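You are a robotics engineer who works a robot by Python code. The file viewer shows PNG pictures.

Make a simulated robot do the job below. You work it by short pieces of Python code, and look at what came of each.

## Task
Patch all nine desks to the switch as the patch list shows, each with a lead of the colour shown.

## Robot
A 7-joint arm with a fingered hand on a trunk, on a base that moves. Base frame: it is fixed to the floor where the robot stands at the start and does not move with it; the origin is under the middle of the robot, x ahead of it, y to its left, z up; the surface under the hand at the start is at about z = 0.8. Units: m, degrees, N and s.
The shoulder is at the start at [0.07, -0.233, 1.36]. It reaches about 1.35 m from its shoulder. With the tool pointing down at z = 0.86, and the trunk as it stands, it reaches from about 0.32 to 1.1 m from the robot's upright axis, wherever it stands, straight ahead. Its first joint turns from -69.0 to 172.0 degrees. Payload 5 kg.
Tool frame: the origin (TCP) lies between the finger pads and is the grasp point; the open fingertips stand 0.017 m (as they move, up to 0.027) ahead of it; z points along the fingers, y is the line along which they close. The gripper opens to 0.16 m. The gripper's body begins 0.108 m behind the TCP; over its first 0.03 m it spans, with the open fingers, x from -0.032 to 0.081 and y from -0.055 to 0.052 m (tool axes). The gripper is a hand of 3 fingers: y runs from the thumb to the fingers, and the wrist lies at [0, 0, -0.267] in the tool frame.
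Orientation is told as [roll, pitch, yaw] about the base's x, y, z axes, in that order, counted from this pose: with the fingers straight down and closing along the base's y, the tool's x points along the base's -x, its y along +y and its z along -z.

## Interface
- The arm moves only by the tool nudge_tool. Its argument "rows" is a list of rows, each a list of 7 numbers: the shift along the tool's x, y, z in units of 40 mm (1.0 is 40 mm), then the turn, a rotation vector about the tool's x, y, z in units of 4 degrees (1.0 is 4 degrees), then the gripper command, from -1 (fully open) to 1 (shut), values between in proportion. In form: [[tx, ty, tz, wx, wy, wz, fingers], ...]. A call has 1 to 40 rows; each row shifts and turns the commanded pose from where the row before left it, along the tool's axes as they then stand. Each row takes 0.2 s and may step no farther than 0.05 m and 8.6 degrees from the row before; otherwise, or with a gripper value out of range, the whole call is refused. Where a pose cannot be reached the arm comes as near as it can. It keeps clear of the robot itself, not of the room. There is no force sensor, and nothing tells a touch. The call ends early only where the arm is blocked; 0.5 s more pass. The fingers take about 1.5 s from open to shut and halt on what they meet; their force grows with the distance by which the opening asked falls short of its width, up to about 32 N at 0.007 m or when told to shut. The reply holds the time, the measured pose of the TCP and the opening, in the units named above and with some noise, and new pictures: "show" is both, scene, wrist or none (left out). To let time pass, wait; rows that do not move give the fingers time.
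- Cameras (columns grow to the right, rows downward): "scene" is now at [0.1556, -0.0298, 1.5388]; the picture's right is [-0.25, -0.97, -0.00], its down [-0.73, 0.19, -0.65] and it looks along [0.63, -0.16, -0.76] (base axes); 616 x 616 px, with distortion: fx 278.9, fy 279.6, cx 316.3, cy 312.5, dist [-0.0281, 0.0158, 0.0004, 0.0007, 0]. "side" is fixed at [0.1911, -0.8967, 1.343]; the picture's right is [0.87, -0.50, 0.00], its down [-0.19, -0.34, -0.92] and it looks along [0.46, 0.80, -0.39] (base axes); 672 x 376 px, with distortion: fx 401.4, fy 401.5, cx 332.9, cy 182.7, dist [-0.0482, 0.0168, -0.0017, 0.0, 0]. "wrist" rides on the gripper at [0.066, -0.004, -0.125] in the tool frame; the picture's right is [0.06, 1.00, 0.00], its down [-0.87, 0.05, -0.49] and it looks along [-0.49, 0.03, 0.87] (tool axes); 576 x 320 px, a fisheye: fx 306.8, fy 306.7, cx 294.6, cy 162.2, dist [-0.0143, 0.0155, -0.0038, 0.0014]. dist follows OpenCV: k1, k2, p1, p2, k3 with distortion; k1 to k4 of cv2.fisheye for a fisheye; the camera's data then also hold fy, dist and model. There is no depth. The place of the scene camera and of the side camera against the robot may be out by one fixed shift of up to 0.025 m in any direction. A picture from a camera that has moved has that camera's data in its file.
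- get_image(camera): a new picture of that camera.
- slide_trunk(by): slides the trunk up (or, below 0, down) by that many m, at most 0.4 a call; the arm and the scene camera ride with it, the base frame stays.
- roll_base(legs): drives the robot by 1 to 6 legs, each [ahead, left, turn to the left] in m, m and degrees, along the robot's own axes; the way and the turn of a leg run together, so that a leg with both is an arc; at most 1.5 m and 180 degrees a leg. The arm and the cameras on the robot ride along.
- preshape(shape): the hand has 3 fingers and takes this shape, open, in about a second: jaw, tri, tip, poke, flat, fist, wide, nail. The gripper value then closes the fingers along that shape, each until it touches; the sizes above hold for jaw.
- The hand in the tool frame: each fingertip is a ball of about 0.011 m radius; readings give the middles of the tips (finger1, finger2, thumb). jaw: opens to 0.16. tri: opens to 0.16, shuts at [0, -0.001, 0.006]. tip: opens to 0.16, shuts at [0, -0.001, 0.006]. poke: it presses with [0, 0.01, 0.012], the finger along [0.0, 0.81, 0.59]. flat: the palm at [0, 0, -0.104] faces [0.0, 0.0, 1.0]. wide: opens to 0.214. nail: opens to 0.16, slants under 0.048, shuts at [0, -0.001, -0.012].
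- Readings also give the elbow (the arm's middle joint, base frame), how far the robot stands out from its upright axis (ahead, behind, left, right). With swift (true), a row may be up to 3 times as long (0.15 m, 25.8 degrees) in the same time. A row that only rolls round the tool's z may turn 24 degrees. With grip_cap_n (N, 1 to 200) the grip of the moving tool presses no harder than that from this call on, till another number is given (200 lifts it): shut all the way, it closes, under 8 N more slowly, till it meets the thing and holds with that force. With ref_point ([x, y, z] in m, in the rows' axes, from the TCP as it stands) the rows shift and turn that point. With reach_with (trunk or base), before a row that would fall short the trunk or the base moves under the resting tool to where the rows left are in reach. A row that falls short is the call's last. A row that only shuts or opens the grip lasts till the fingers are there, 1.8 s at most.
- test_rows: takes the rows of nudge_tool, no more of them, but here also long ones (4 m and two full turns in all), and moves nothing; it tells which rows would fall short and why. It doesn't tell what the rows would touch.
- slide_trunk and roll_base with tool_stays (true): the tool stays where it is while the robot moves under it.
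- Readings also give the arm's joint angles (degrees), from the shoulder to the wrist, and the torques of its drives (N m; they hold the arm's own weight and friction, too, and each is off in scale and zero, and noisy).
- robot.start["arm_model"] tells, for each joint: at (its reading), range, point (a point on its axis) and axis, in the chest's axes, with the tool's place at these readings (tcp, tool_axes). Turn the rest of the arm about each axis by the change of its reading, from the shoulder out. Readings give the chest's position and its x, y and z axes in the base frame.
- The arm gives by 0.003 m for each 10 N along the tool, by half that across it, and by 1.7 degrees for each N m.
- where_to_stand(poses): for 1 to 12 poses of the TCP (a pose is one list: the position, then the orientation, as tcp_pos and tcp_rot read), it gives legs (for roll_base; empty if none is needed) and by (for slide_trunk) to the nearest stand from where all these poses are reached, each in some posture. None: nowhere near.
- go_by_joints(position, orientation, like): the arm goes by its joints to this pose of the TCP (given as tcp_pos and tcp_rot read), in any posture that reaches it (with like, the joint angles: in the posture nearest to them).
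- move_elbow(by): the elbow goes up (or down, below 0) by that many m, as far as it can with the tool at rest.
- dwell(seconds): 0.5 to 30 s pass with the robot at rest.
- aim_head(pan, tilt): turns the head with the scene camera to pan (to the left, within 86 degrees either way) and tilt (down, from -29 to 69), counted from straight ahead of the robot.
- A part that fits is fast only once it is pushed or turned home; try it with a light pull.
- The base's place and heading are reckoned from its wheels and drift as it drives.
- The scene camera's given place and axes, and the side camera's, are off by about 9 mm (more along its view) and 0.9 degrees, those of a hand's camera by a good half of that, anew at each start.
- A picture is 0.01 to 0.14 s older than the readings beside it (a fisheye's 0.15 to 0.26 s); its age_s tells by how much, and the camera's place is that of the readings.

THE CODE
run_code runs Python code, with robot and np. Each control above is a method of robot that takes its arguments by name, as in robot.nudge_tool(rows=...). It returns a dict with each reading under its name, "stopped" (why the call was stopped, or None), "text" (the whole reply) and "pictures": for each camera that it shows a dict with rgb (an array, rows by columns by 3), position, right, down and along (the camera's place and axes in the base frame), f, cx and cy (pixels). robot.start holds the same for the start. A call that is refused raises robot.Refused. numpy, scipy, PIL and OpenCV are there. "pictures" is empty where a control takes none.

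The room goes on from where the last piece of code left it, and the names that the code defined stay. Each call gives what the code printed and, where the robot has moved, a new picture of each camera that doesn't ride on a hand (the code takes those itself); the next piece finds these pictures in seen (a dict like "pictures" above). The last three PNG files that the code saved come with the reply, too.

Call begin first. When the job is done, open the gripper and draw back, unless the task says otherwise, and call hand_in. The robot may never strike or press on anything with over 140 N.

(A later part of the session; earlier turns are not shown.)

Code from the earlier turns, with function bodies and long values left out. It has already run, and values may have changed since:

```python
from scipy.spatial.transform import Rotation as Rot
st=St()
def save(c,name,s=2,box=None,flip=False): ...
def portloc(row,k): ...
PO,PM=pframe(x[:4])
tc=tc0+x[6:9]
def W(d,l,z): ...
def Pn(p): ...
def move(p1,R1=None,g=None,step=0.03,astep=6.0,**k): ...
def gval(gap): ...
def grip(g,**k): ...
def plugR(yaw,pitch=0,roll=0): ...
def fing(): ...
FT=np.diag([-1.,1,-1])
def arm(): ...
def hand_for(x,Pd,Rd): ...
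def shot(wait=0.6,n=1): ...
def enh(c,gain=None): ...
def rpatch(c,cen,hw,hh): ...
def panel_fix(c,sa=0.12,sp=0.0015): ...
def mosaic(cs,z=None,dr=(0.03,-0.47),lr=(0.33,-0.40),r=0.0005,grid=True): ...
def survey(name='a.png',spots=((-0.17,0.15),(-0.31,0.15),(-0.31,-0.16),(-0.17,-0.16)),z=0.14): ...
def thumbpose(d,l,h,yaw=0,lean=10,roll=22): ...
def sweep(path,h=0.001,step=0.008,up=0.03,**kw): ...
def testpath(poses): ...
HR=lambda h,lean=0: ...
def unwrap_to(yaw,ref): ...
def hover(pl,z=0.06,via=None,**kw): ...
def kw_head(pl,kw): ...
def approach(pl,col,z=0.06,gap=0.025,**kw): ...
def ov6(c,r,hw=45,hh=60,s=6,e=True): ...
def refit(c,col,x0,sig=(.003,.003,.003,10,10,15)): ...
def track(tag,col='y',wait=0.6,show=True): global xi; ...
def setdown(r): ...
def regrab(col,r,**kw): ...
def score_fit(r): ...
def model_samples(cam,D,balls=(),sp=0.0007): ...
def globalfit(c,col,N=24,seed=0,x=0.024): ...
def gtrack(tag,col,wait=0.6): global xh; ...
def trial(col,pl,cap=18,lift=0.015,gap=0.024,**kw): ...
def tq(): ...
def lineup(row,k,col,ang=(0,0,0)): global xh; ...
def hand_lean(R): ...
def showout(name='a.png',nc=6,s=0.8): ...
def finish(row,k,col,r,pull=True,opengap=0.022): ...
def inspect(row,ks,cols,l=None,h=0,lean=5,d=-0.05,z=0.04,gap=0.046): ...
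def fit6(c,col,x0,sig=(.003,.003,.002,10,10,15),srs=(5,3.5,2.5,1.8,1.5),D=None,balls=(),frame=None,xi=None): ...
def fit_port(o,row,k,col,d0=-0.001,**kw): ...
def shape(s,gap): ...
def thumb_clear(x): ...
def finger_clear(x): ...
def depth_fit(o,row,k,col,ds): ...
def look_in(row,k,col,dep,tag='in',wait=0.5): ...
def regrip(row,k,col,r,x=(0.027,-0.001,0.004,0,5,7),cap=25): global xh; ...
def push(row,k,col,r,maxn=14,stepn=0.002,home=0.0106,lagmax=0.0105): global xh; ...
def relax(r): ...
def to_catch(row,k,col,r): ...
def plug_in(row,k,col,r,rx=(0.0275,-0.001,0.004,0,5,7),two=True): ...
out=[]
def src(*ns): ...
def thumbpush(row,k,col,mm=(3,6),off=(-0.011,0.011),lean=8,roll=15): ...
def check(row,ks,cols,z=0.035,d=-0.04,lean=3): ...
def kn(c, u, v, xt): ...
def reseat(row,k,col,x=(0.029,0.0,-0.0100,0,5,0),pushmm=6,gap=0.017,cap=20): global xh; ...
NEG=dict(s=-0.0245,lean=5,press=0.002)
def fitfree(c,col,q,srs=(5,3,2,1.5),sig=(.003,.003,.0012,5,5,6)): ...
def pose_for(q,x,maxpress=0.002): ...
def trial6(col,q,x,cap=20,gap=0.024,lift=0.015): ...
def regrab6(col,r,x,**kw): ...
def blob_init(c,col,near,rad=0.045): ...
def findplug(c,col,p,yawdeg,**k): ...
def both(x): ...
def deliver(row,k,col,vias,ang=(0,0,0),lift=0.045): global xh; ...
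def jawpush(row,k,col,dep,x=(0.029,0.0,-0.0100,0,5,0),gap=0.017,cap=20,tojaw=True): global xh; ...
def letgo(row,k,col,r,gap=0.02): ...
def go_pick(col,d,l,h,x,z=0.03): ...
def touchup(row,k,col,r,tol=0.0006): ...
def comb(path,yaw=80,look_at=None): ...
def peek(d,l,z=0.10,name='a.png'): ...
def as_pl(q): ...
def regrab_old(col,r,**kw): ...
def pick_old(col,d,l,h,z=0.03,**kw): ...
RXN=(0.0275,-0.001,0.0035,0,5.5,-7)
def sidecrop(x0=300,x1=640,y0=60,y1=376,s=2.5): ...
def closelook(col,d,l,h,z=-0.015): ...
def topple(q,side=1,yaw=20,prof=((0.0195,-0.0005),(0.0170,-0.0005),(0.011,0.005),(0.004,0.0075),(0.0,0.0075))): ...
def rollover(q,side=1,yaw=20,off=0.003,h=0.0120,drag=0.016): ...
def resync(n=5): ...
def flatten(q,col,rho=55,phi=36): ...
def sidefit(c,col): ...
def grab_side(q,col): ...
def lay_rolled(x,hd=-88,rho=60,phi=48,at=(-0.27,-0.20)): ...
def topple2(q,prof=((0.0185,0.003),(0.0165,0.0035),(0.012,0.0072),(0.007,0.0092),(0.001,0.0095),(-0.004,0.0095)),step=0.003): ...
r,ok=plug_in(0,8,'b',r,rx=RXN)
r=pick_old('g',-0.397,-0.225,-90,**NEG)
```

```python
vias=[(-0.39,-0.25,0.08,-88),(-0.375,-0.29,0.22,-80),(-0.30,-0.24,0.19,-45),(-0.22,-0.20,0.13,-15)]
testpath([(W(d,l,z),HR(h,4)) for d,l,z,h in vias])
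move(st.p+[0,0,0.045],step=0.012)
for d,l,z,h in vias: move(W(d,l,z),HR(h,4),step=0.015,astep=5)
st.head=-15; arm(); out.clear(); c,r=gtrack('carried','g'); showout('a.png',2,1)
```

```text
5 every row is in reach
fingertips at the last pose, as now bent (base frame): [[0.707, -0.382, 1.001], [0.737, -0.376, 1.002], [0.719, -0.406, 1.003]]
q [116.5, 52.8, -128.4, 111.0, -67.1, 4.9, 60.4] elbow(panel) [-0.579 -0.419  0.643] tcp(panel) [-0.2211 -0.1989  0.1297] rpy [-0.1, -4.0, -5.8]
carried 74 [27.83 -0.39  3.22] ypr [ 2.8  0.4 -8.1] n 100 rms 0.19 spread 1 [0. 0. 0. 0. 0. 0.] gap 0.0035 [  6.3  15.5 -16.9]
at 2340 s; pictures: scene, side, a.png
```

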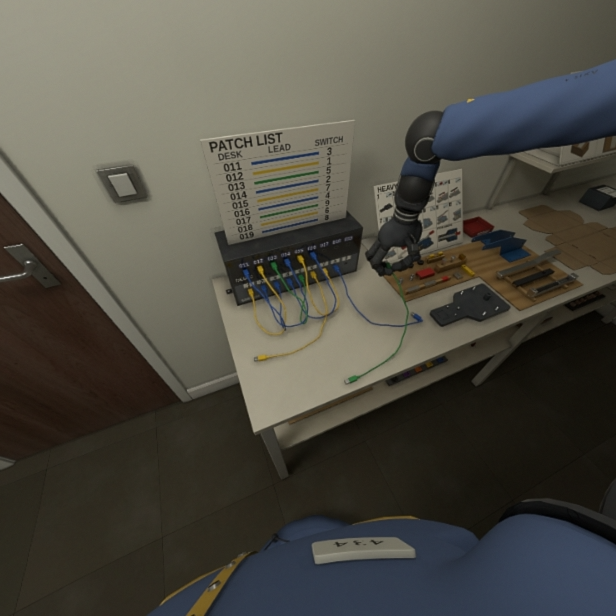

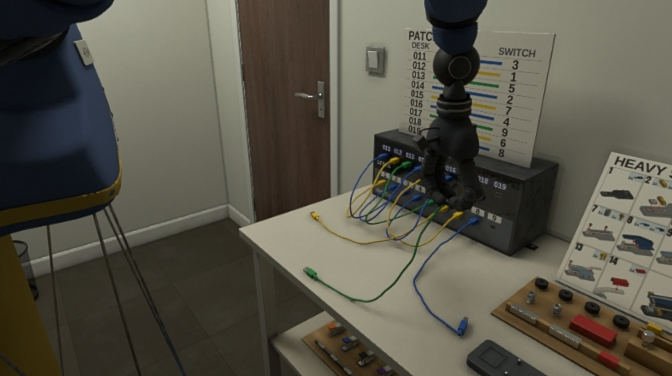

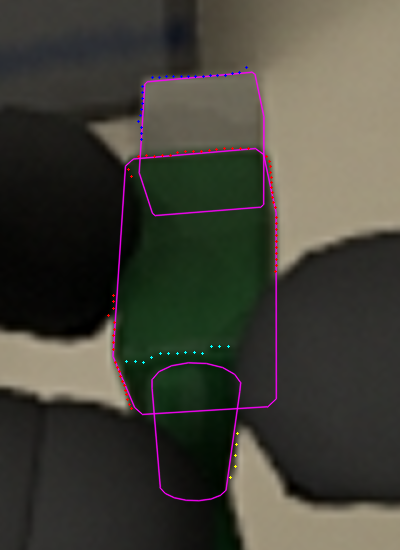

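```python
out.clear()
r=deliver(0,9,'g',vias=[(-0.16,-0.195,0.08,-5),(-0.115,-0.19,0.035,0)],ang=(0,0,1.2),lift=0)
showout('a.png',5,0.8)
```

```text
carried 76 [26.78 -0.43  4.68] ypr [ 3.1  0.6 -2.9] n 108 rms 0.23 spread 3 [1.2 0.1 1.5 0.4 0.6 1.2] gap 0.0035 [  6.3  15.5 -16.9]
   clear thumb -2.8 fingers 1.3
far tip [-22.75   0.73   5.47] (ref [-22.39   0.75   5.39] ) ang [0.1 1.  2.4] | hand [26.43 -0.44  4.98] ypr [ 3.   1.6 -1.5] n 99 rms 0.32 | lag [-0.7  0.4  1.1] nd 14 gap 0.0035
9 tip [-9.05  0.62 -1.05] (ref [-9.17  0.6  -0.87] ) ang [0.2 0.4 0.6] | hand [26.68 -0.45  4.75] ypr [ 3.2  1.5 -2.9] n 93 rms 0.21 | lag [-0.9  1.   0.3] nd 8 gap 0.003
4 tip [-3.33 -0.07  0.62] (ref [-3.5  -0.01  0.77] ) ang [-0.5 -0.2  0. ] | hand [26.8  -0.41  4.68] ypr [ 2.7  1.5 -3.8] n 91 rms 0.20 | lag [-0.4  1.   0.8] nd 9 gap 0.0025
1 tip [-1.5  -1.14  0.17] (ref [-1.67 -0.9   0.3 ] ) ang [-0.9 -0.6  1.9] | hand [26.85 -0.55  4.59] ypr [ 2.4  1.1 -2. ] n 102 rms 0.24 | lag [-1.   0.2  1.1] nd 8 gap 0.0025
    dtq [ 0.02  0.17 -0.3  -0.11  0.01 -0.1  -0.02]
at 2351 s; pictures: scene, side, a.png
```

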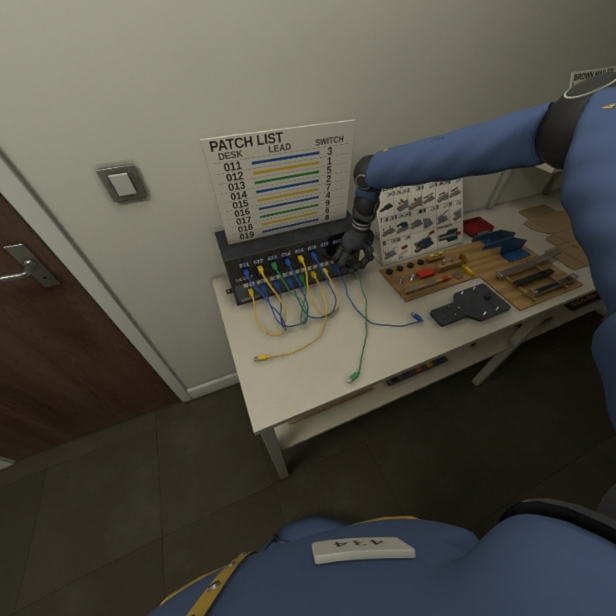

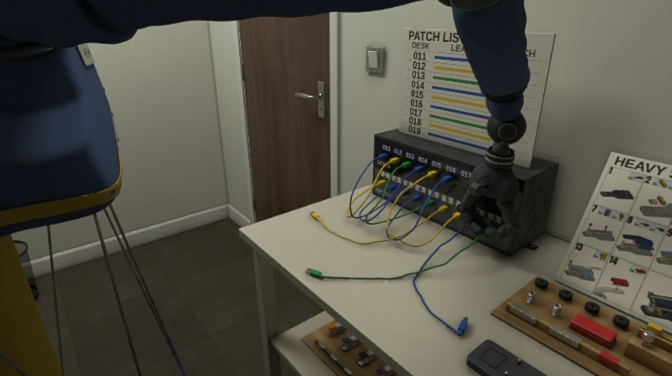

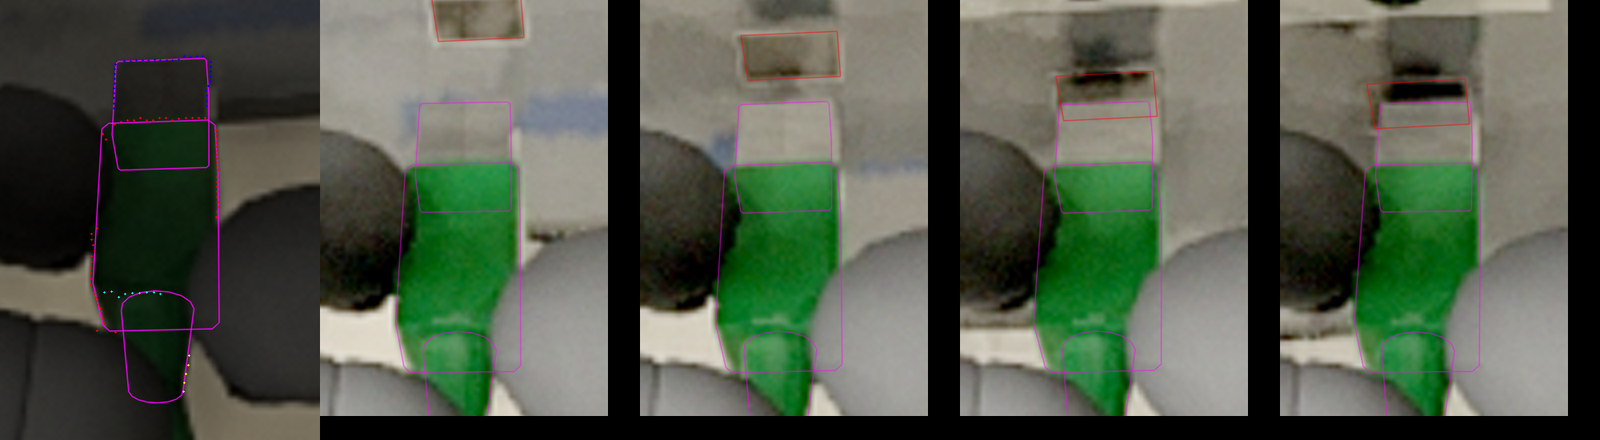

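```python
out.clear()
r=touchup(0,9,'g',r)
r,ok=plug_in(0,9,'g',r,rx=RXN); print(ok)
out[:]=out[-10:]; showout('a.png',5,0.8)
```

```text
touch tip [-1.06 -0.32  0.18] (ref [-1.29 -0.06  0.2 ] ) ang [-1.1 -0.7  2.6] | hand [26.9  -0.53  4.65] ypr [ 2.3  0.9 -1.3] n 107 rms 0.30 | lag [-0.7  0.2  1.2] nd 8 gap 0.0024
enter tip [ 0.09 -0.11  0.31] (ref [0.17 0.22 0.17] ) ang [-1.1 -0.6  2.1] | hand [26.6  -0.59  4.9 ] ypr [ 2.2  1.3 -1.8] n 103 rms 0.23 | lag [-1.2  0.4  1.2] nd 8 gap 0.0024
      lean 1.9 extra lag 0.5 dtq [ 0.21  0.19 -0.05 -0.02]
enter tip [1.82 0.06 0.12] (ref [ 2.26 -0.15  0.1 ] ) ang [0.1 0.4 0.7] | hand [26.23 -0.3   4.95] ypr [ 3.2  2.1 -3.2] n 101 rms 0.15 | lag [-1.1 -0.1  1.3] nd 8 gap 0.0024
      lean 1.7 extra lag 0.5 dtq [-0.76  0.13 -0.37 -0.02]
in depth 3.5 (by hand 3.5) ang [-0.1 -0.2  0.9] | hand [26.6 -0.3  4.8  3.   1.6 -3.2] n 75 edge 1.0 | lag [-1.8  0.1  1.2] gap 0.0024
      lean 1.7 extra lag 1.2 dtq [-1.29  0.97 -0.71  0.02]
in depth 4.5 (by hand 4.5) ang [-0.2 -0.4  1. ] | hand [26.7 -0.4  4.8  2.9  1.4 -3.1] n 72 edge 1.0 | lag [-2.9  0.4  1.2] gap 0.0024
      lean 1.8 extra lag 2.2 dtq [-1.14  1.48 -0.74 -0.02]
in depth 7.3 (by hand 7.0) ang [-0.1 -0.2  0.3] | hand [26.9 -0.3  4.5  3.2  1.4 -3.7] n 77 edge 1.0 | lag [-2.4  0.3  1.5] gap 0.0024
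      lean 1.7 extra lag 1.7 dtq [-1.93  1.69 -0.92  0.01]
open depth 7.0 (by hand 6.2) ang [ 0.3 -1.2  2.9] | hand [27.5  0.3  4.4  3.8  0.6 -0.9] n 120 edge 1.0 | lag [-1.6 -0.2  1.5] gap 0.0219
placed depth 7.1 (by hand 8.3) ang [ 0.1 -0.1 -1.6] | hand [26.3 -1.4  4.2  0.   5.4 -8.5] n 112 edge 0.8 | lag [-0.3  0.4  1. ] gap 0.0217
placed depth 7.3 (by hand 8.0) ang [-0.1 -0.4 -1.9] | hand [26.8 -0.5  4.  -0.1  5.  -8.7] n 112 edge 0.8 | lag [-0.5 -0.1  0.3] gap 0.0218
gripped depth 6.4 (by hand 7.8) ang [ 3.4 -0.   0.2] | hand [26.1 -0.5  4.2  3.4  5.8 -6.3] n 62 edge 0.9 | lag [-0.7 -0.   0.3] gap 0.0038
in depth 6.6 (by hand 6.5) ang [ 2.5  0.2 -0.1] | hand [26.1 -0.7  3.9  2.5  5.9 -6.6] n 55 edge 0.9 | lag [-2.5  0.2  0.5] gap 0.0023
      lean 5.4 extra lag 2.0 dtq [-0.71  1.91 -0.51 -0.05]
in depth 8.0 (by hand 8.1) ang [ 2.6 -0.3 -0. ] | hand [26.1 -0.7  4.   2.6  5.5 -6.6] n 52 edge 0.9 | lag [-3.  -0.2  0.4] gap 0.0023
      lean 5.4 extra lag 2.5 dtq [-2.18  3.1  -1.2  -0.03]
in depth 8.2 (by hand 8.5) ang [ 3.1 -0.1 -0.1] | hand [25.8 -0.5  4.1  3.1  5.7 -6.6] n 55 edge 0.8 | lag [-4.6 -0.4  0.3] gap 0.0023
      lean 5.4 extra lag 4.1 dtq [-2.81  3.41 -1.44 -0.06]
in depth 10.6 (by hand 10.6) ang [ 3.1 -0.5  1.1] | hand [25.9 -0.4  4.   3.2  5.3 -5.4] n 53 edge 0.7 | lag [-4.3  0.   0.4] gap 0.0023
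      lean 5.5 extra lag 3.7 dtq [-2.58  2.93 -1.18 -0.08]
in depth 12.3 (by hand 12.0) ang [ 3.4 -0.5  0.6] | hand [26.2 -0.2  3.5  3.5  5.4 -5.8] n 56 edge 0.7 | lag [-4.9 -0.4  0.8] gap 0.0022
      lean 5.4 extra lag 4.3 dtq [-3.82  3.21 -1.51 -0.03]
in depth 12.4 (by hand 12.5) ang [ 2.8  0.3 -0.5] | hand [25.9 -0.5  3.6  2.8  6.1 -6.9] n 56 edge 0.7 | lag [-6.6 -0.4  0.8] gap 0.0022
      lean 5.4 extra lag 6.0 dtq [-5.95  5.4  -2.69 -0.01]
in depth 12.4 (by hand 12.7) ang [ 2.5 -1.  -1.2] | hand [25.7 -0.5  3.8  2.6  4.9 -7.7] n 54 edge 0.7 | lag [-8.3 -0.5  0.7] gap 0.0022
      lean 5.5 extra lag 7.7 dtq [-7.25  6.32 -3.34 -0.01]
HOME
open depth 12.5 (by hand 11.8) ang [ 0.4 -0.7  0.7] | hand [26.4 -0.8  3.4  0.6  4.8 -6. ] n 114 edge 0.7 | lag [-1.2 -0.   1.1] gap 0.0228
home
at 2376 s; pictures: scene, side, a.png
```

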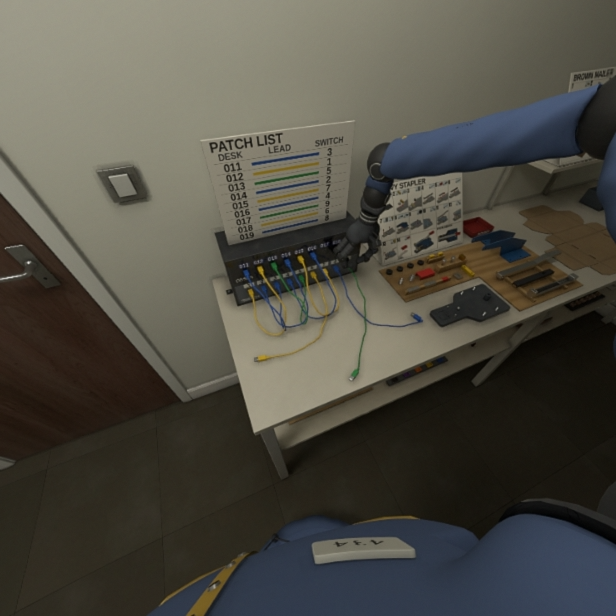

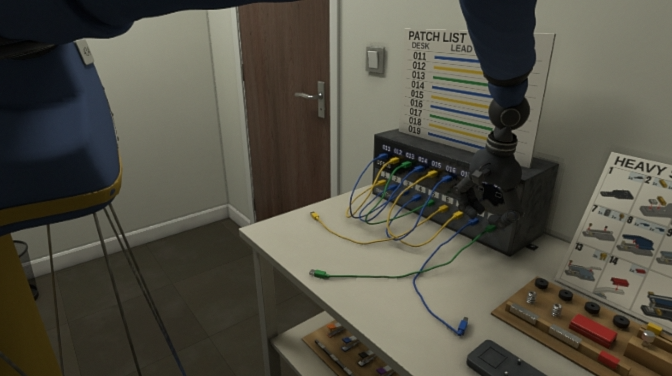

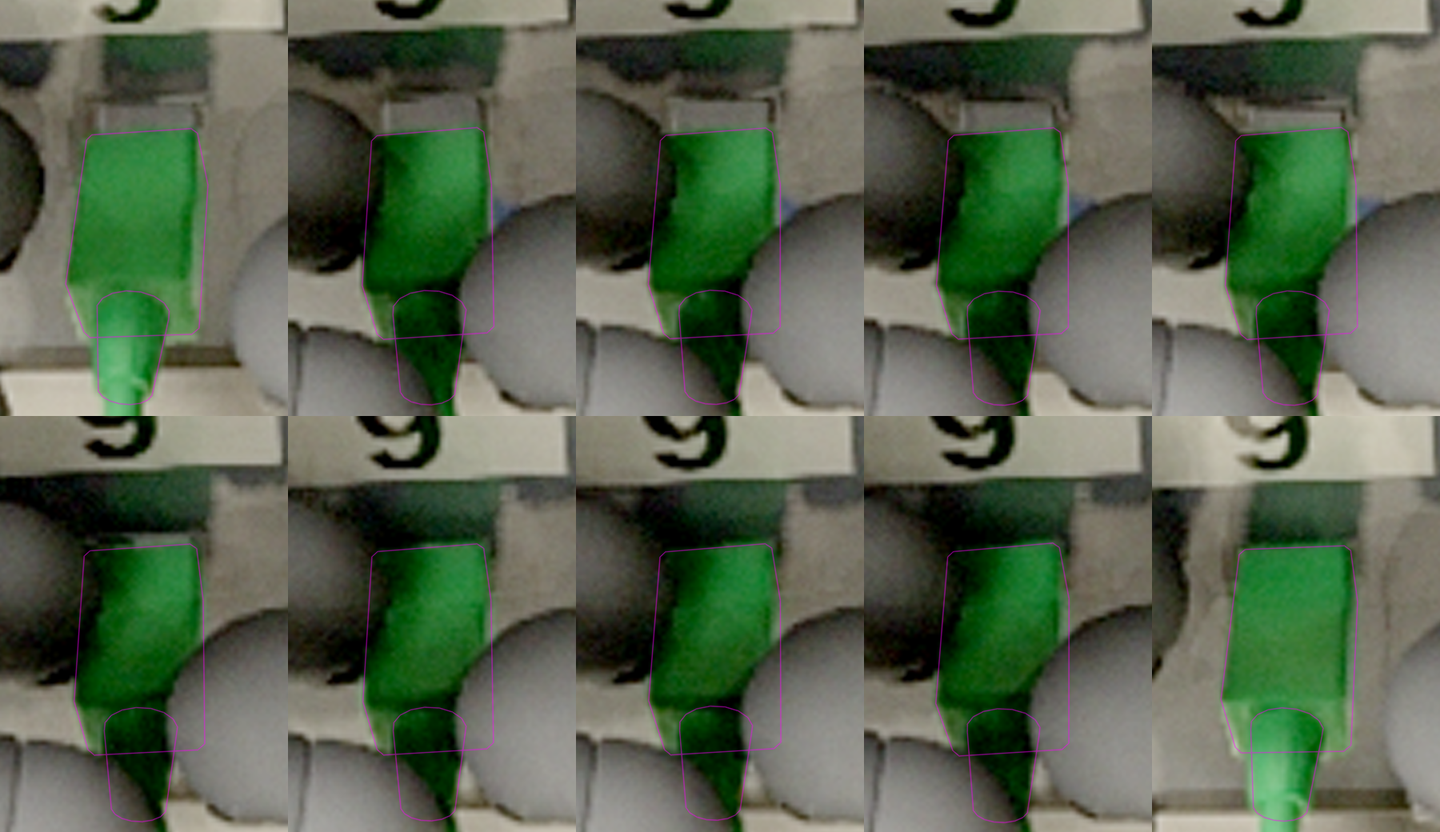

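```python
out.clear()
move(W(-0.085,-0.172,0.035),HR(0,3),g=gval(0.02)); st.head=0
for k,col in ((9,'g'),(8,'b'),(7,'y'),(6,'y')): q=look_in(0,k,col,0.0122,'L%d'%k)
save(np.ascontiguousarray(enh(q['o'])[::-1,::-1]),'b.png',2)
showout('a.png',5,0.8)
```

```text
L9 depth 12.8 (by hand -48.1) ang [ 0.7 -0.8  2.1] | hand [ 84.5 -12.1 -39.8   0.8   2.2   1.9] n 121 edge 0.8 | lag [-0.8  0.2  0.5] gap 0.0198
L8 depth 12.2 (by hand -48.0) ang [-0.6 -0.4  0.1] | hand [ 83.7  34.  -40.   -0.6   2.7  -0.2] n 46 edge 0.7 | lag [-0.7  0.3  0.5] gap 0.0198
L7 depth 12.4 (by hand -48.0) ang [-0.2 -0.4 -0.4] | hand [ 83.8  79.8 -40.3  -0.2   2.6  -0.6] n 21 edge -0.1 | lag [-0.7  0.3  0.5] gap 0.0198
L6 depth 11.7 (by hand -48.0) ang [-0.3 -0.  -0.1] | hand [ 83.1 125.8 -40.4  -0.2   3.   -0.3] n 53 edge -0.1 | lag [-0.7  0.3  0.5] gap 0.0198
at 2378 s; pictures: scene, side, b.png, a.png
```

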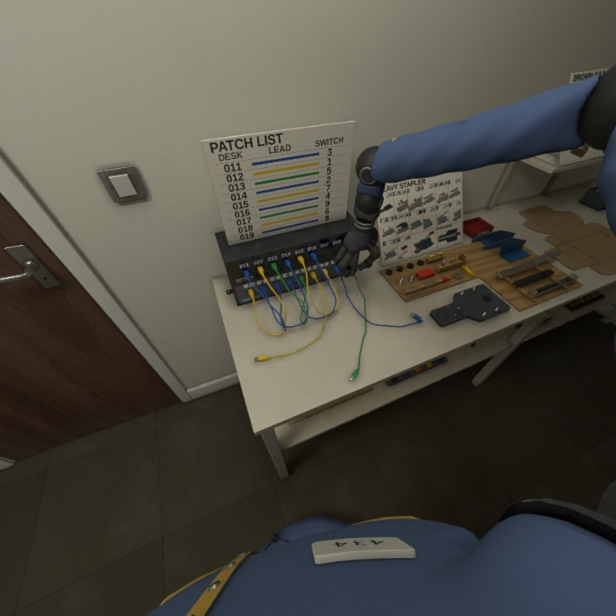

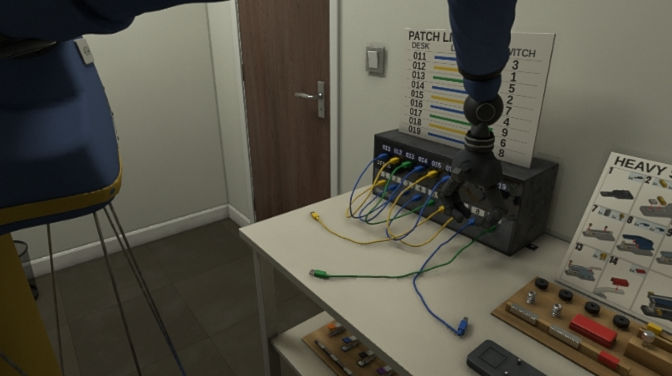

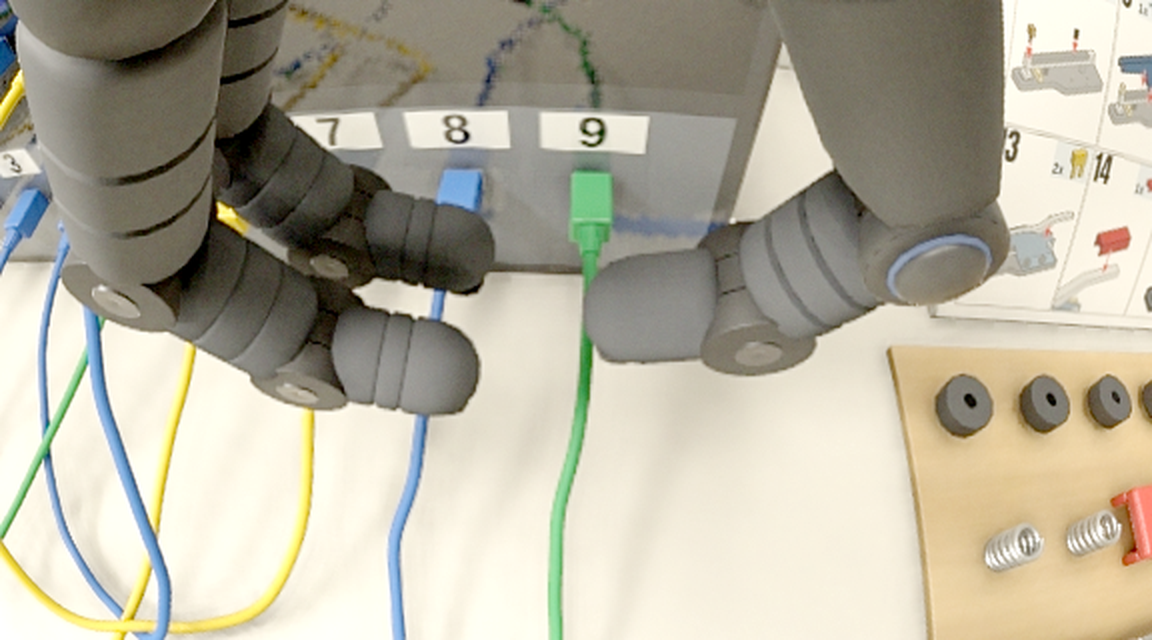

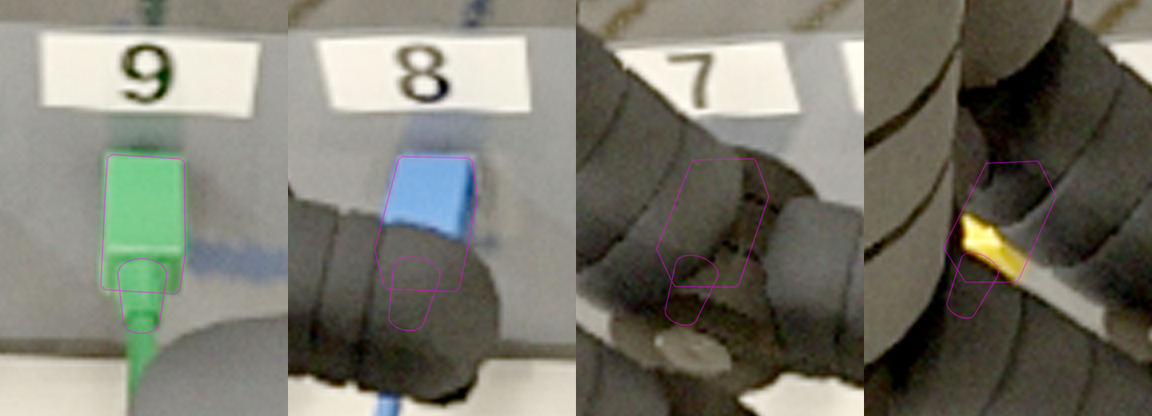

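```python
out.clear()
move(W(-0.088,-0.158,0.035),HR(20,3),g=gval(0.03)); st.head=20
q=look_in(0,8,'b',0.0122,'L8')
move(W(-0.088,-0.145,0.035),HR(33,3)); st.head=33
q=look_in(0,7,'y',0.0122,'L7')
save(np.ascontiguousarray(enh(q['o'])[::-1,::-1]),'b.png',2)
showout('a.png',5,0.8)
```

```text
L8 depth 11.9 (by hand -52.5) ang [-1.5 -2.2 -0. ] | hand [ 87.4 -11.3 -39.4 -21.8   0.4  -1.1] n 160 edge 0.7 | lag [-0.4 -0.5  0.5] gap 0.0293
L7 depth 11.6 (by hand -56.9) ang [-0.6 -2.  -0.3] | hand [100.8  -3.  -41.3 -33.5   0.4  -1.9] n 160 edge 0.7 | lag [-0.7 -0.3  1.5] gap 0.0293
at 2382 s; pictures: scene, side, b.png, a.png
```

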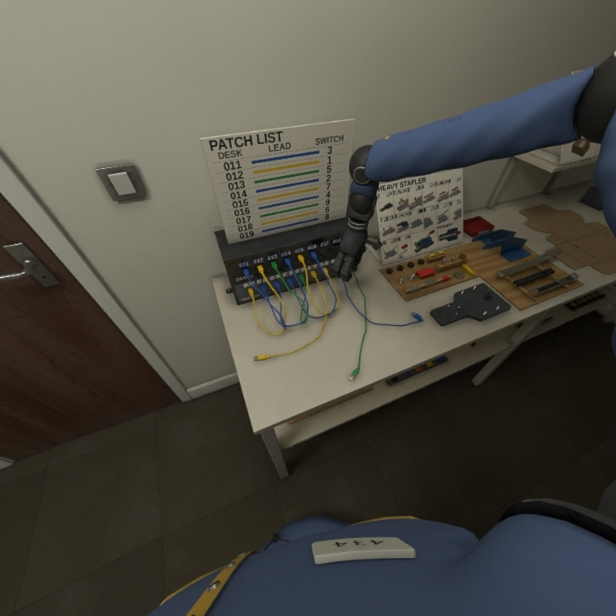

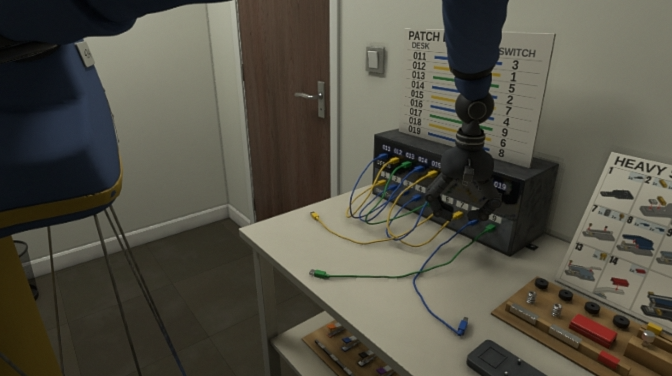

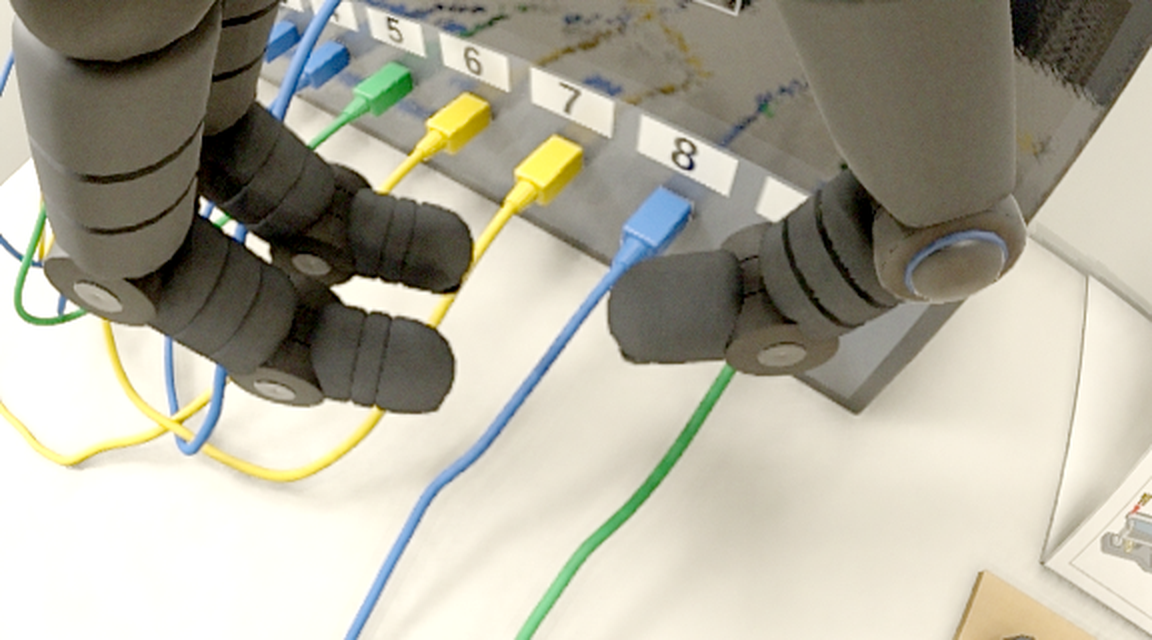

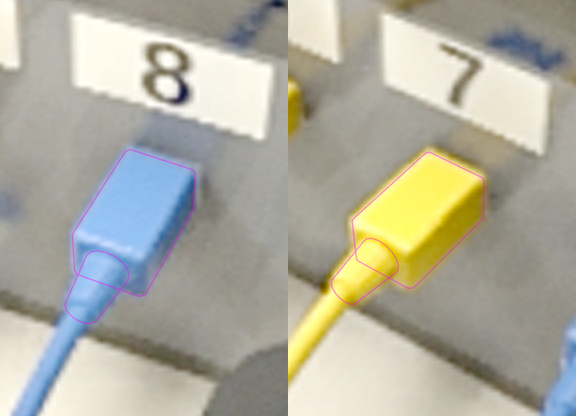

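```python
out.clear()
for rep in range(2):
  for k,col in ((7,'y'),(8,'b'),(9,'g')):
    move(W(-0.088+0.006*rep,portloc(0,k)[1]-0.053+0.004*rep,0.035),HR(33,3)); q=look_in(0,k,col,0.0122,'L%d'%k)
showout('a.png',6,0.8); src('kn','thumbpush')
```

```text
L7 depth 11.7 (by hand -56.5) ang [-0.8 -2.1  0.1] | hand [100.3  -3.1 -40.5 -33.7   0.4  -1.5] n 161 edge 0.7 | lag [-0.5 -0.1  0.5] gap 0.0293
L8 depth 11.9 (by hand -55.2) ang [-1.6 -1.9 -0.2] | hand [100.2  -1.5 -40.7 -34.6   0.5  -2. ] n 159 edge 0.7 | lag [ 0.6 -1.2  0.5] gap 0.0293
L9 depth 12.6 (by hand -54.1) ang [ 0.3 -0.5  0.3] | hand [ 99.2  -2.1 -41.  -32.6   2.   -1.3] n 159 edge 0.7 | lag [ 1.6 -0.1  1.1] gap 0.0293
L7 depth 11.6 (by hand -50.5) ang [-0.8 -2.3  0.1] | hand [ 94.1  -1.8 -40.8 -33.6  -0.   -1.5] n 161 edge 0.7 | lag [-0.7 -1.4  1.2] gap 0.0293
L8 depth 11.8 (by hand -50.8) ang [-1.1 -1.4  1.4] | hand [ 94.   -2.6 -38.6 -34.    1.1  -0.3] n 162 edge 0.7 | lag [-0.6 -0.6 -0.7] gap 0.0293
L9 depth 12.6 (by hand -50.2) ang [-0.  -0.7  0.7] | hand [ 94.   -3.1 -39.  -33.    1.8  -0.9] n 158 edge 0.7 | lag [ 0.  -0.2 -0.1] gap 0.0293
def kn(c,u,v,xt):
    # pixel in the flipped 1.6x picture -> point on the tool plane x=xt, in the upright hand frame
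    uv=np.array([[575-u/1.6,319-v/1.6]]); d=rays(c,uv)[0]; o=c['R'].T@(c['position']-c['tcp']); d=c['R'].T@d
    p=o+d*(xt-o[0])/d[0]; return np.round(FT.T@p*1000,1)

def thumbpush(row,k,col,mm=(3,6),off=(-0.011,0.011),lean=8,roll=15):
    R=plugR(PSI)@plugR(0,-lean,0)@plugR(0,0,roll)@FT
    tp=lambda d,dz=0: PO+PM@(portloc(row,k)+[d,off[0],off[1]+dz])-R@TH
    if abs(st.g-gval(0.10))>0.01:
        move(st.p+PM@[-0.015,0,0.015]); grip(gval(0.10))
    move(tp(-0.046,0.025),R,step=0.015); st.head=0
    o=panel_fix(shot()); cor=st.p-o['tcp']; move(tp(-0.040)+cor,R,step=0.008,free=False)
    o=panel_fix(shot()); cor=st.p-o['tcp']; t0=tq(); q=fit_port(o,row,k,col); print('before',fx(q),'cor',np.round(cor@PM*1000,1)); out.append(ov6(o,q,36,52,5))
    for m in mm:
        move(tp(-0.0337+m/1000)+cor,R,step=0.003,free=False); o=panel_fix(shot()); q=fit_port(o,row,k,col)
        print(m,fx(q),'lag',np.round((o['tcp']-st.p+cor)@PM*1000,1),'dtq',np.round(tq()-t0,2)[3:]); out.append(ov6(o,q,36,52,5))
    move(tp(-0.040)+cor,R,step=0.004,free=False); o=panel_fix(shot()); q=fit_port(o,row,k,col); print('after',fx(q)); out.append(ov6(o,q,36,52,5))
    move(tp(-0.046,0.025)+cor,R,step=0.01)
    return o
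at 2390 s; pictures: scene, side, a.png
```

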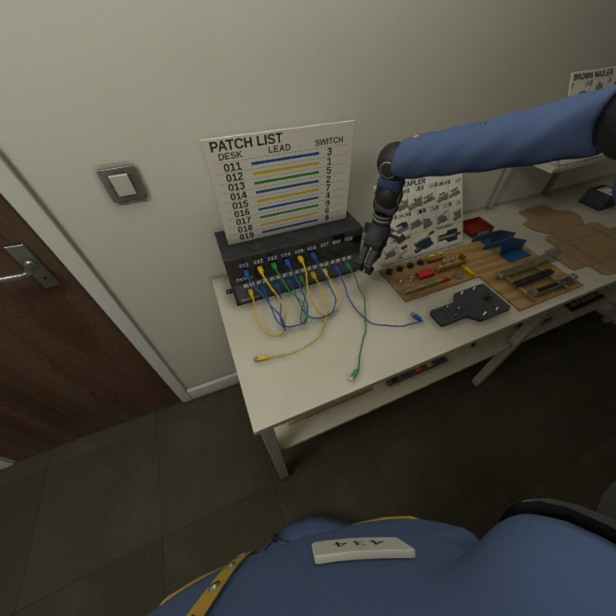

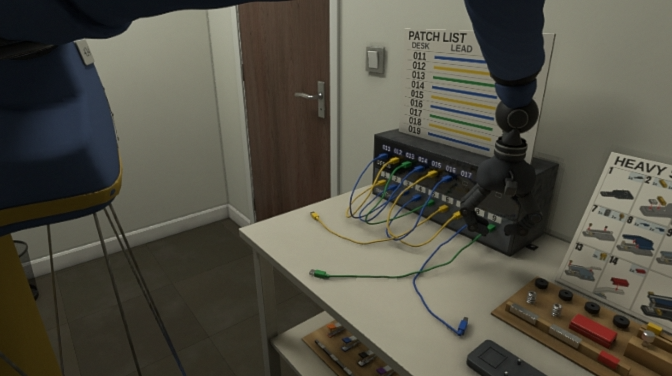

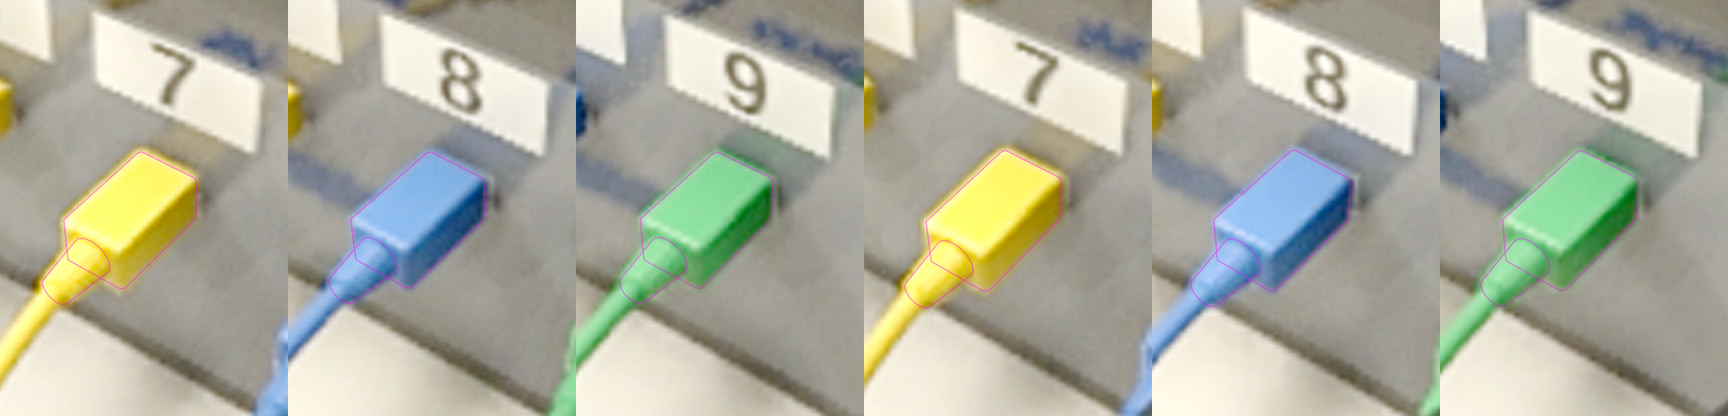

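```python
out.clear()
move(W(-0.075,-0.16,0.065),HR(0,5)); st.head=0; shape('jaw',0.017)
c=shot(); fing(); save(np.ascontiguousarray(enh(c)[::-1,::-1]),'b.png',1.6); st.c=c
q=reseat(0,8,'b'); showout('a.png',5,0.8)
```

```text
[-1.2  0.3  0.5] 0.0163 [[15.5, 19.1, 7.2], [-14.8, 19.3, 6.5], [0.0, -20.2, 5.0]]
placed depth 11.7 (by hand 12.4) ang [-0.8 -1.   2.1] | hand [28.3  0.7 -9.8 -0.9  4.   2.3] n 112 edge 0.5 | lag [0.6 0.3 2.2] gap 0.0163
push depth 12.5 (by hand 13.5) ang [ 0.8 -0.2 -1.3] | hand [28.1  1.  -8.7  1.2  4.3 -1.1] n 80 edge 0.5 | lag [-4.3 -0.2  1.3] gap 0.0046
      dtq [-3.34  4.45 -1.57 -0.01]
open depth 12.4 (by hand 13.2) ang [ 0.2 -1.   0.3] | hand [ 27.9   0.2 -12.9   0.6   3.9   0.5] n 114 edge 0.6 | lag [0.2 0.7 2.3] gap 0.017
at 2409 s; pictures: scene, side, b.png, a.png
```

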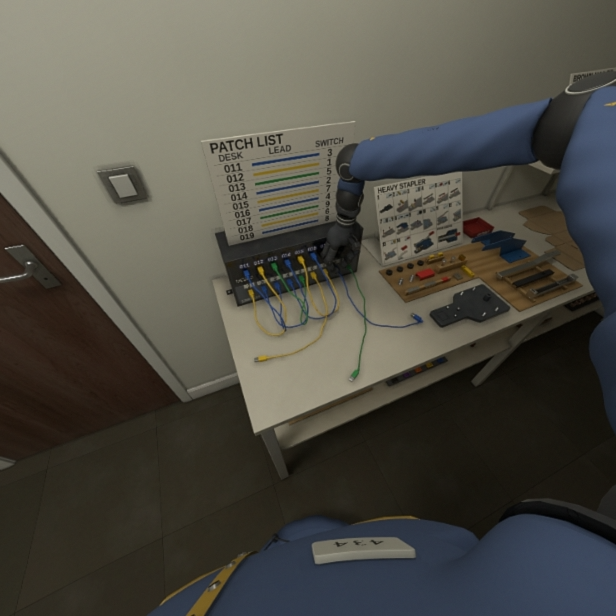

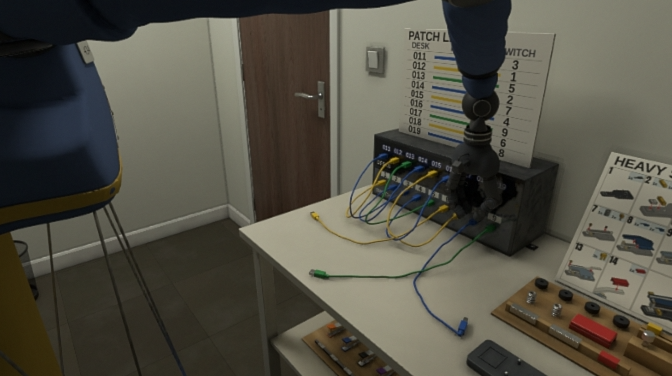

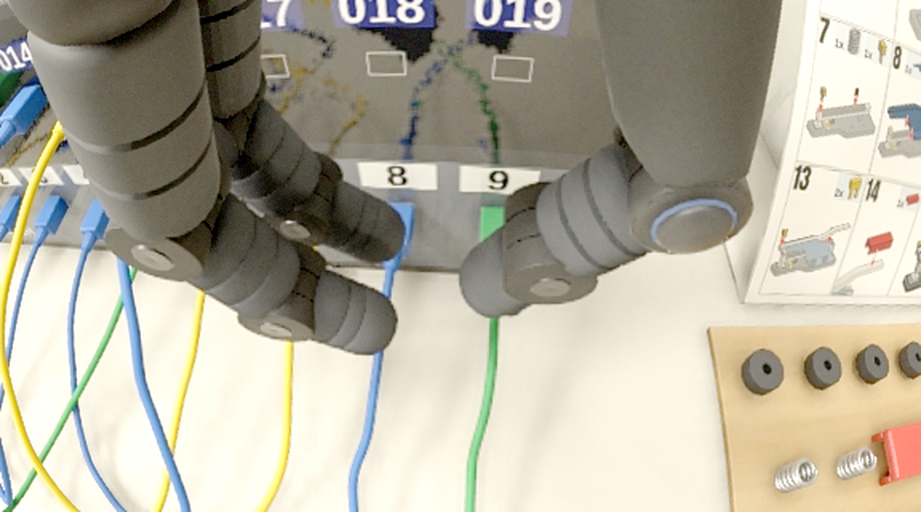

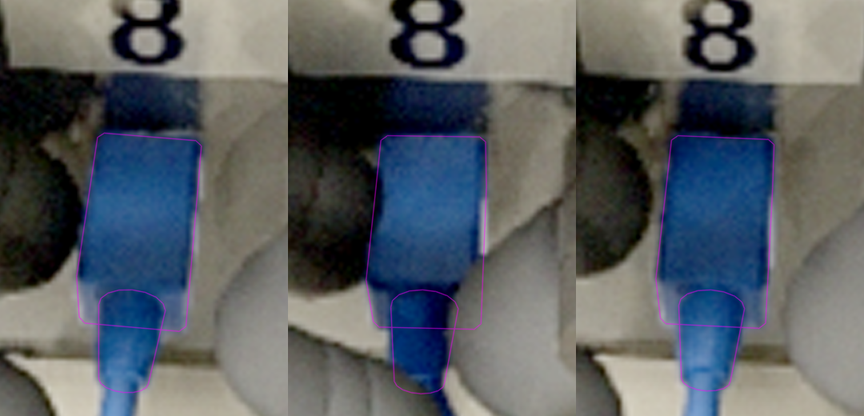

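```python
c=st.c
for nm,u,v,xt in (('f PIP',150,255,0.0265),('f DIP',277,329,0.0255),('f2 DIP',295,230,-0.0045),('t IP',548,287,0.0125),('t MCP',693,226,0.0135),('f prox top',115,20,0.027),('t prox top',690,20,0.013)):
    print(nm,kn(c,u,v,xt))
print(tc)
```

```text
f PIP [-26.5  51.1  51.8]
f DIP [-25.5  35.8  12.8]
f2 DIP [ 4.5 37.3 12. ]
t IP [-12.5 -31.3  19.1]
t MCP [-13.5 -55.5  51.2]
f prox top [-27.   25.8 104.4]
t prox top [-13.  -36.8  95.8]
[ 0.0638 -0.0102 -0.1256]
at 2409 s; pictures: none, as the robot has not moved
```

```python
def hand_spheres(kind='jaw',gap=0.017):
    e=(gap-0.017)/2*1000
    if kind=='jaw':
        ch=[[(sx,27,108,12),(sx,51+e*.7,52,12),(sx,36.5+e,12.5,11),(sx,19+e,-6.5,10.6)] for sx in (15,-15)]+[[(0,-35,105,15),(0,-55.5-e*.7,51,13.5),(0,-31.3-e,19,12.5),(0,-20-e,-5,11.8)]]
    else:
        ch=[[(sx,27,108,12),(sx,64+e*.7,58,12),(sx,43+e,21,11),(sx,19+e,12,10.6)] for sx in (15,-15)]+[[(0,-35,105,15),(0,-68-e*.7,52,13.5),(0,-45-e,21,12.5),(0,-20-e,13.3,11.8)]]
    S=[];names=[]
    for nm,c_ in zip(('front','rear','thumb'),ch):
        c_=np.array(c_,float)
        for i in range(3):
            for t in np.linspace(0,1,7): S.append(c_[i]*(1-t)+c_[i+1]*t); names.append(nm+str(i))
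    for y in (-25,0,25):
        for z in (125,145): S.append([0,y,z,32]); names.append('palm')
    S.append([-66,-4,130,22]); names.append('cam')
    return np.array(S,float)/1000,names
def clear_of(p,R,filled,kind='jaw',gap=0.017):
    S,names=hand_spheres(kind,gap); C=Pn(p+S[:,:3]@(R@FT).T); res=[]
    for row,k in filled:
        o=portloc(row,k); q=C-o
        dd=np.linalg.norm(np.maximum(np.abs(q-[-0.0116,0,0])-[0.0116,0.0068,0.0056],0),axis=1)-S[:,3]
        res.append((dd.min(),'%s%d plug/%s'%('LU'[row],k,names[dd.argmin()])))
        s=np.linspace(0,0.09,19); cord=np.c_[-0.025-s,0*s,-3.0*s**2]
        D=np.linalg.norm(q[:,None]-cord[None],axis=2).min(1)-S[:,3]-0.003
        res.append((D.min(),'%s%d cord/%s'%('LU'[row],k,names[D.argmin()])))
    m=(C[:,2]<0.125); dd=np.where(m,-C[:,0]-S[:,3],1); res.append((dd.min(),'panel/'+names[dd.argmin()]))
    res.sort(); return [(round(a*1000,1),b) for a,b in res[:4]]
def pinch_x(lean,yaw,roll,s=-0.0265,dz=0.002):
    F=plugR(yaw)@plugR(0,0,roll)@plugR(0,-lean,0)     # hand in the plug's frame
    mid=np.array([0.0075,-0.0005,-0.0058]); tcp=np.array([s,0,dz])-F@mid
    return np.r_[F.T@(-tcp),Rot.from_matrix(F.T).as_euler('xyz',degrees=True)[::-1]],F,tcp
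for lean,yaw,roll in ((5,0,0),(25,20,0),(30,20,0),(30,25,0),(35,25,0),(30,20,5),(35,20,-5),(40,25,-8)):
    x,F,t=pinch_x(lean,yaw,roll); p1,R1=hand_for(x,PO+PM@portloc(0,7),PM)
    print(lean,yaw,roll,'thumb',np.round((t+F@[0,-0.0175,-0.005])*1000,1),'finger',np.round((t+F@[0.015,0.0165,-0.0065])*1000,1),clear_of(p1,R1,[(1,6),(1,5),(0,6),(0,8)]))
```

```text
5 0 0 thumb [-34.  -17.    2.1] finger [-19.  17.   2.] [(np.float64(-9.4), 'U6 plug/front0'), (np.float64(-8.4), 'U6 cord/rear0'), (np.float64(1.2), 'L6 plug/front2'), (np.float64(6.4), 'L6 cord/rear2')]
25 20 0 thumb [-27.4 -18.4  -0.4] finger [-25.6  18.4   4.5] [(np.float64(-0.0), 'U6 cord/front0'), (np.float64(1.7), 'L8 plug/thumb2'), (np.float64(5.9), 'L8 cord/thumb2'), (np.float64(5.9), 'L6 plug/front2')]
30 20 0 thumb [-27.2 -18.3  -1.1] finger [-25.9  18.3   5.1] [(np.float64(1.4), 'L8 plug/thumb2'), (np.float64(2.3), 'U6 cord/front0'), (np.float64(4.9), 'L8 cord/thumb2'), (np.float64(6.5), 'L6 plug/front2')]
30 25 0 thumb [-25.6 -18.3  -1.1] finger [-27.5  18.3   5.1] [(np.float64(0.0), 'L8 plug/thumb2'), (np.float64(4.7), 'L8 cord/thumb2'), (np.float64(5.2), 'U6 cord/front0'), (np.float64(8.0), 'L6 plug/front2')]
35 25 0 thumb [-25.3 -18.2  -1.6] finger [-27.8  18.2   5.7] [(np.float64(-0.6), 'L8 plug/thumb2'), (np.float64(3.5), 'L8 cord/thumb2'), (np.float64(7.5), 'U6 cord/front0'), (np.float64(8.4), 'L6 plug/front2')]
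30 20 5 thumb [-27.3 -18.   -2.5] finger [-25.8  18.    6.6] [(np.float64(-0.2), 'L8 plug/thumb2'), (np.float64(2.8), 'L8 cord/thumb2'), (np.float64(4.7), 'U6 cord/front0'), (np.float64(7.7), 'L6 plug/front2')]
35 20 -5 thumb [-26.8 -18.5  -0.2] finger [-26.3  18.5   4.2] [(np.float64(1.9), 'U6 cord/front0'), (np.float64(2.5), 'L8 plug/thumb2'), (np.float64(6.0), 'L8 cord/thumb2'), (np.float64(6.2), 'L6 plug/front2')]
40 25 -8 thumb [-24.8 -18.4   0.2] finger [-28.3  18.4   3.9] [(np.float64(1.5), 'L8 plug/thumb2'), (np.float64(5.7), 'L8 cord/thumb2'), (np.float64(7.0), 'U6 cord/front0'), (np.float64(7.1), 'L6 cord/front2')]
at 2409 s; pictures: none, as the robot has not moved
```

```python
out.clear()
x7,F7,t7=pinch_x(40,25,-8,s=-0.027,dz=0.003); p1,R1=hand_for(x7,PO+PM@portloc(0,7),PM)
fl=[(1,6),(1,5),(0,6),(0,8),(0,9)]
for off in ((-0.04,-0.02,0.03),(-0.02,-0.008,0.02),(-0.008,-0.002,0.01),(0,0,0)): print(off,clear_of(p1+PM@off,R1,fl,gap=0.015)[:3])
move(W(-0.085,-0.14,0.05),HR(5,10),step=0.015); grip(gval(0.015))
testpath([(p1+PM@[-0.04,-0.02,0.03],R1),(p1,R1)])
move(p1+PM@[-0.04,-0.02,0.03],R1,step=0.012,astep=5); st.head=25
move(p1+PM@[-0.02,-0.008,0.02],R1,step=0.008); xh=x7.copy()
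q=look_in(0,7,'y',0.0118,'above'); o=q['o']; arm()
save(np.ascontiguousarray(enh(o)[::-1,::-1]),'b.png',1.6)
```

```text
(-0.04, -0.02, 0.03) [(np.float64(14.8), 'U6 cord/front1'), (np.float64(21.1), 'L8 cord/thumb2'), (np.float64(37.1), 'L8 plug/thumb2')]
(-0.02, -0.008, 0.02) [(np.float64(0.9), 'U6 cord/front0'), (np.float64(14.2), 'L8 cord/thumb2'), (np.float64(17.2), 'L8 plug/thumb2')]
(-0.008, -0.002, 0.01) [(np.float64(2.0), 'U6 cord/front0'), (np.float64(8.9), 'L8 plug/thumb2'), (np.float64(11.6), 'L8 cord/thumb2')]
(0, 0, 0) [(np.float64(2.9), 'L8 plug/thumb2'), (np.float64(6.7), 'U6 cord/front0'), (np.float64(7.0), 'L8 cord/thumb2')]
3 every row is in reach
fingertips at the last pose, as now bent (base frame): [[0.871, -0.248, 0.846], [0.889, -0.233, 0.865], [0.901, -0.273, 0.862]]
above depth 11.5 (by hand -8.2) ang [-0.7 -2.6  0.1] | hand [ 26.5  -9.2 -54.5 -32.9  36.3 -13.2] n 95 edge 0.3 | lag [-0.8 -0.5  0.5] gap 0.0153
q [92.2, 54.8, -119.0, 107.3, -24.1, -21.9, 3.0] elbow(panel) [-0.559 -0.431  0.498] tcp(panel) [-0.0559 -0.1043  0.0228] rpy [-10.4, -39.7, 41.2]
at 2415 s; pictures: scene, side, b.png
```

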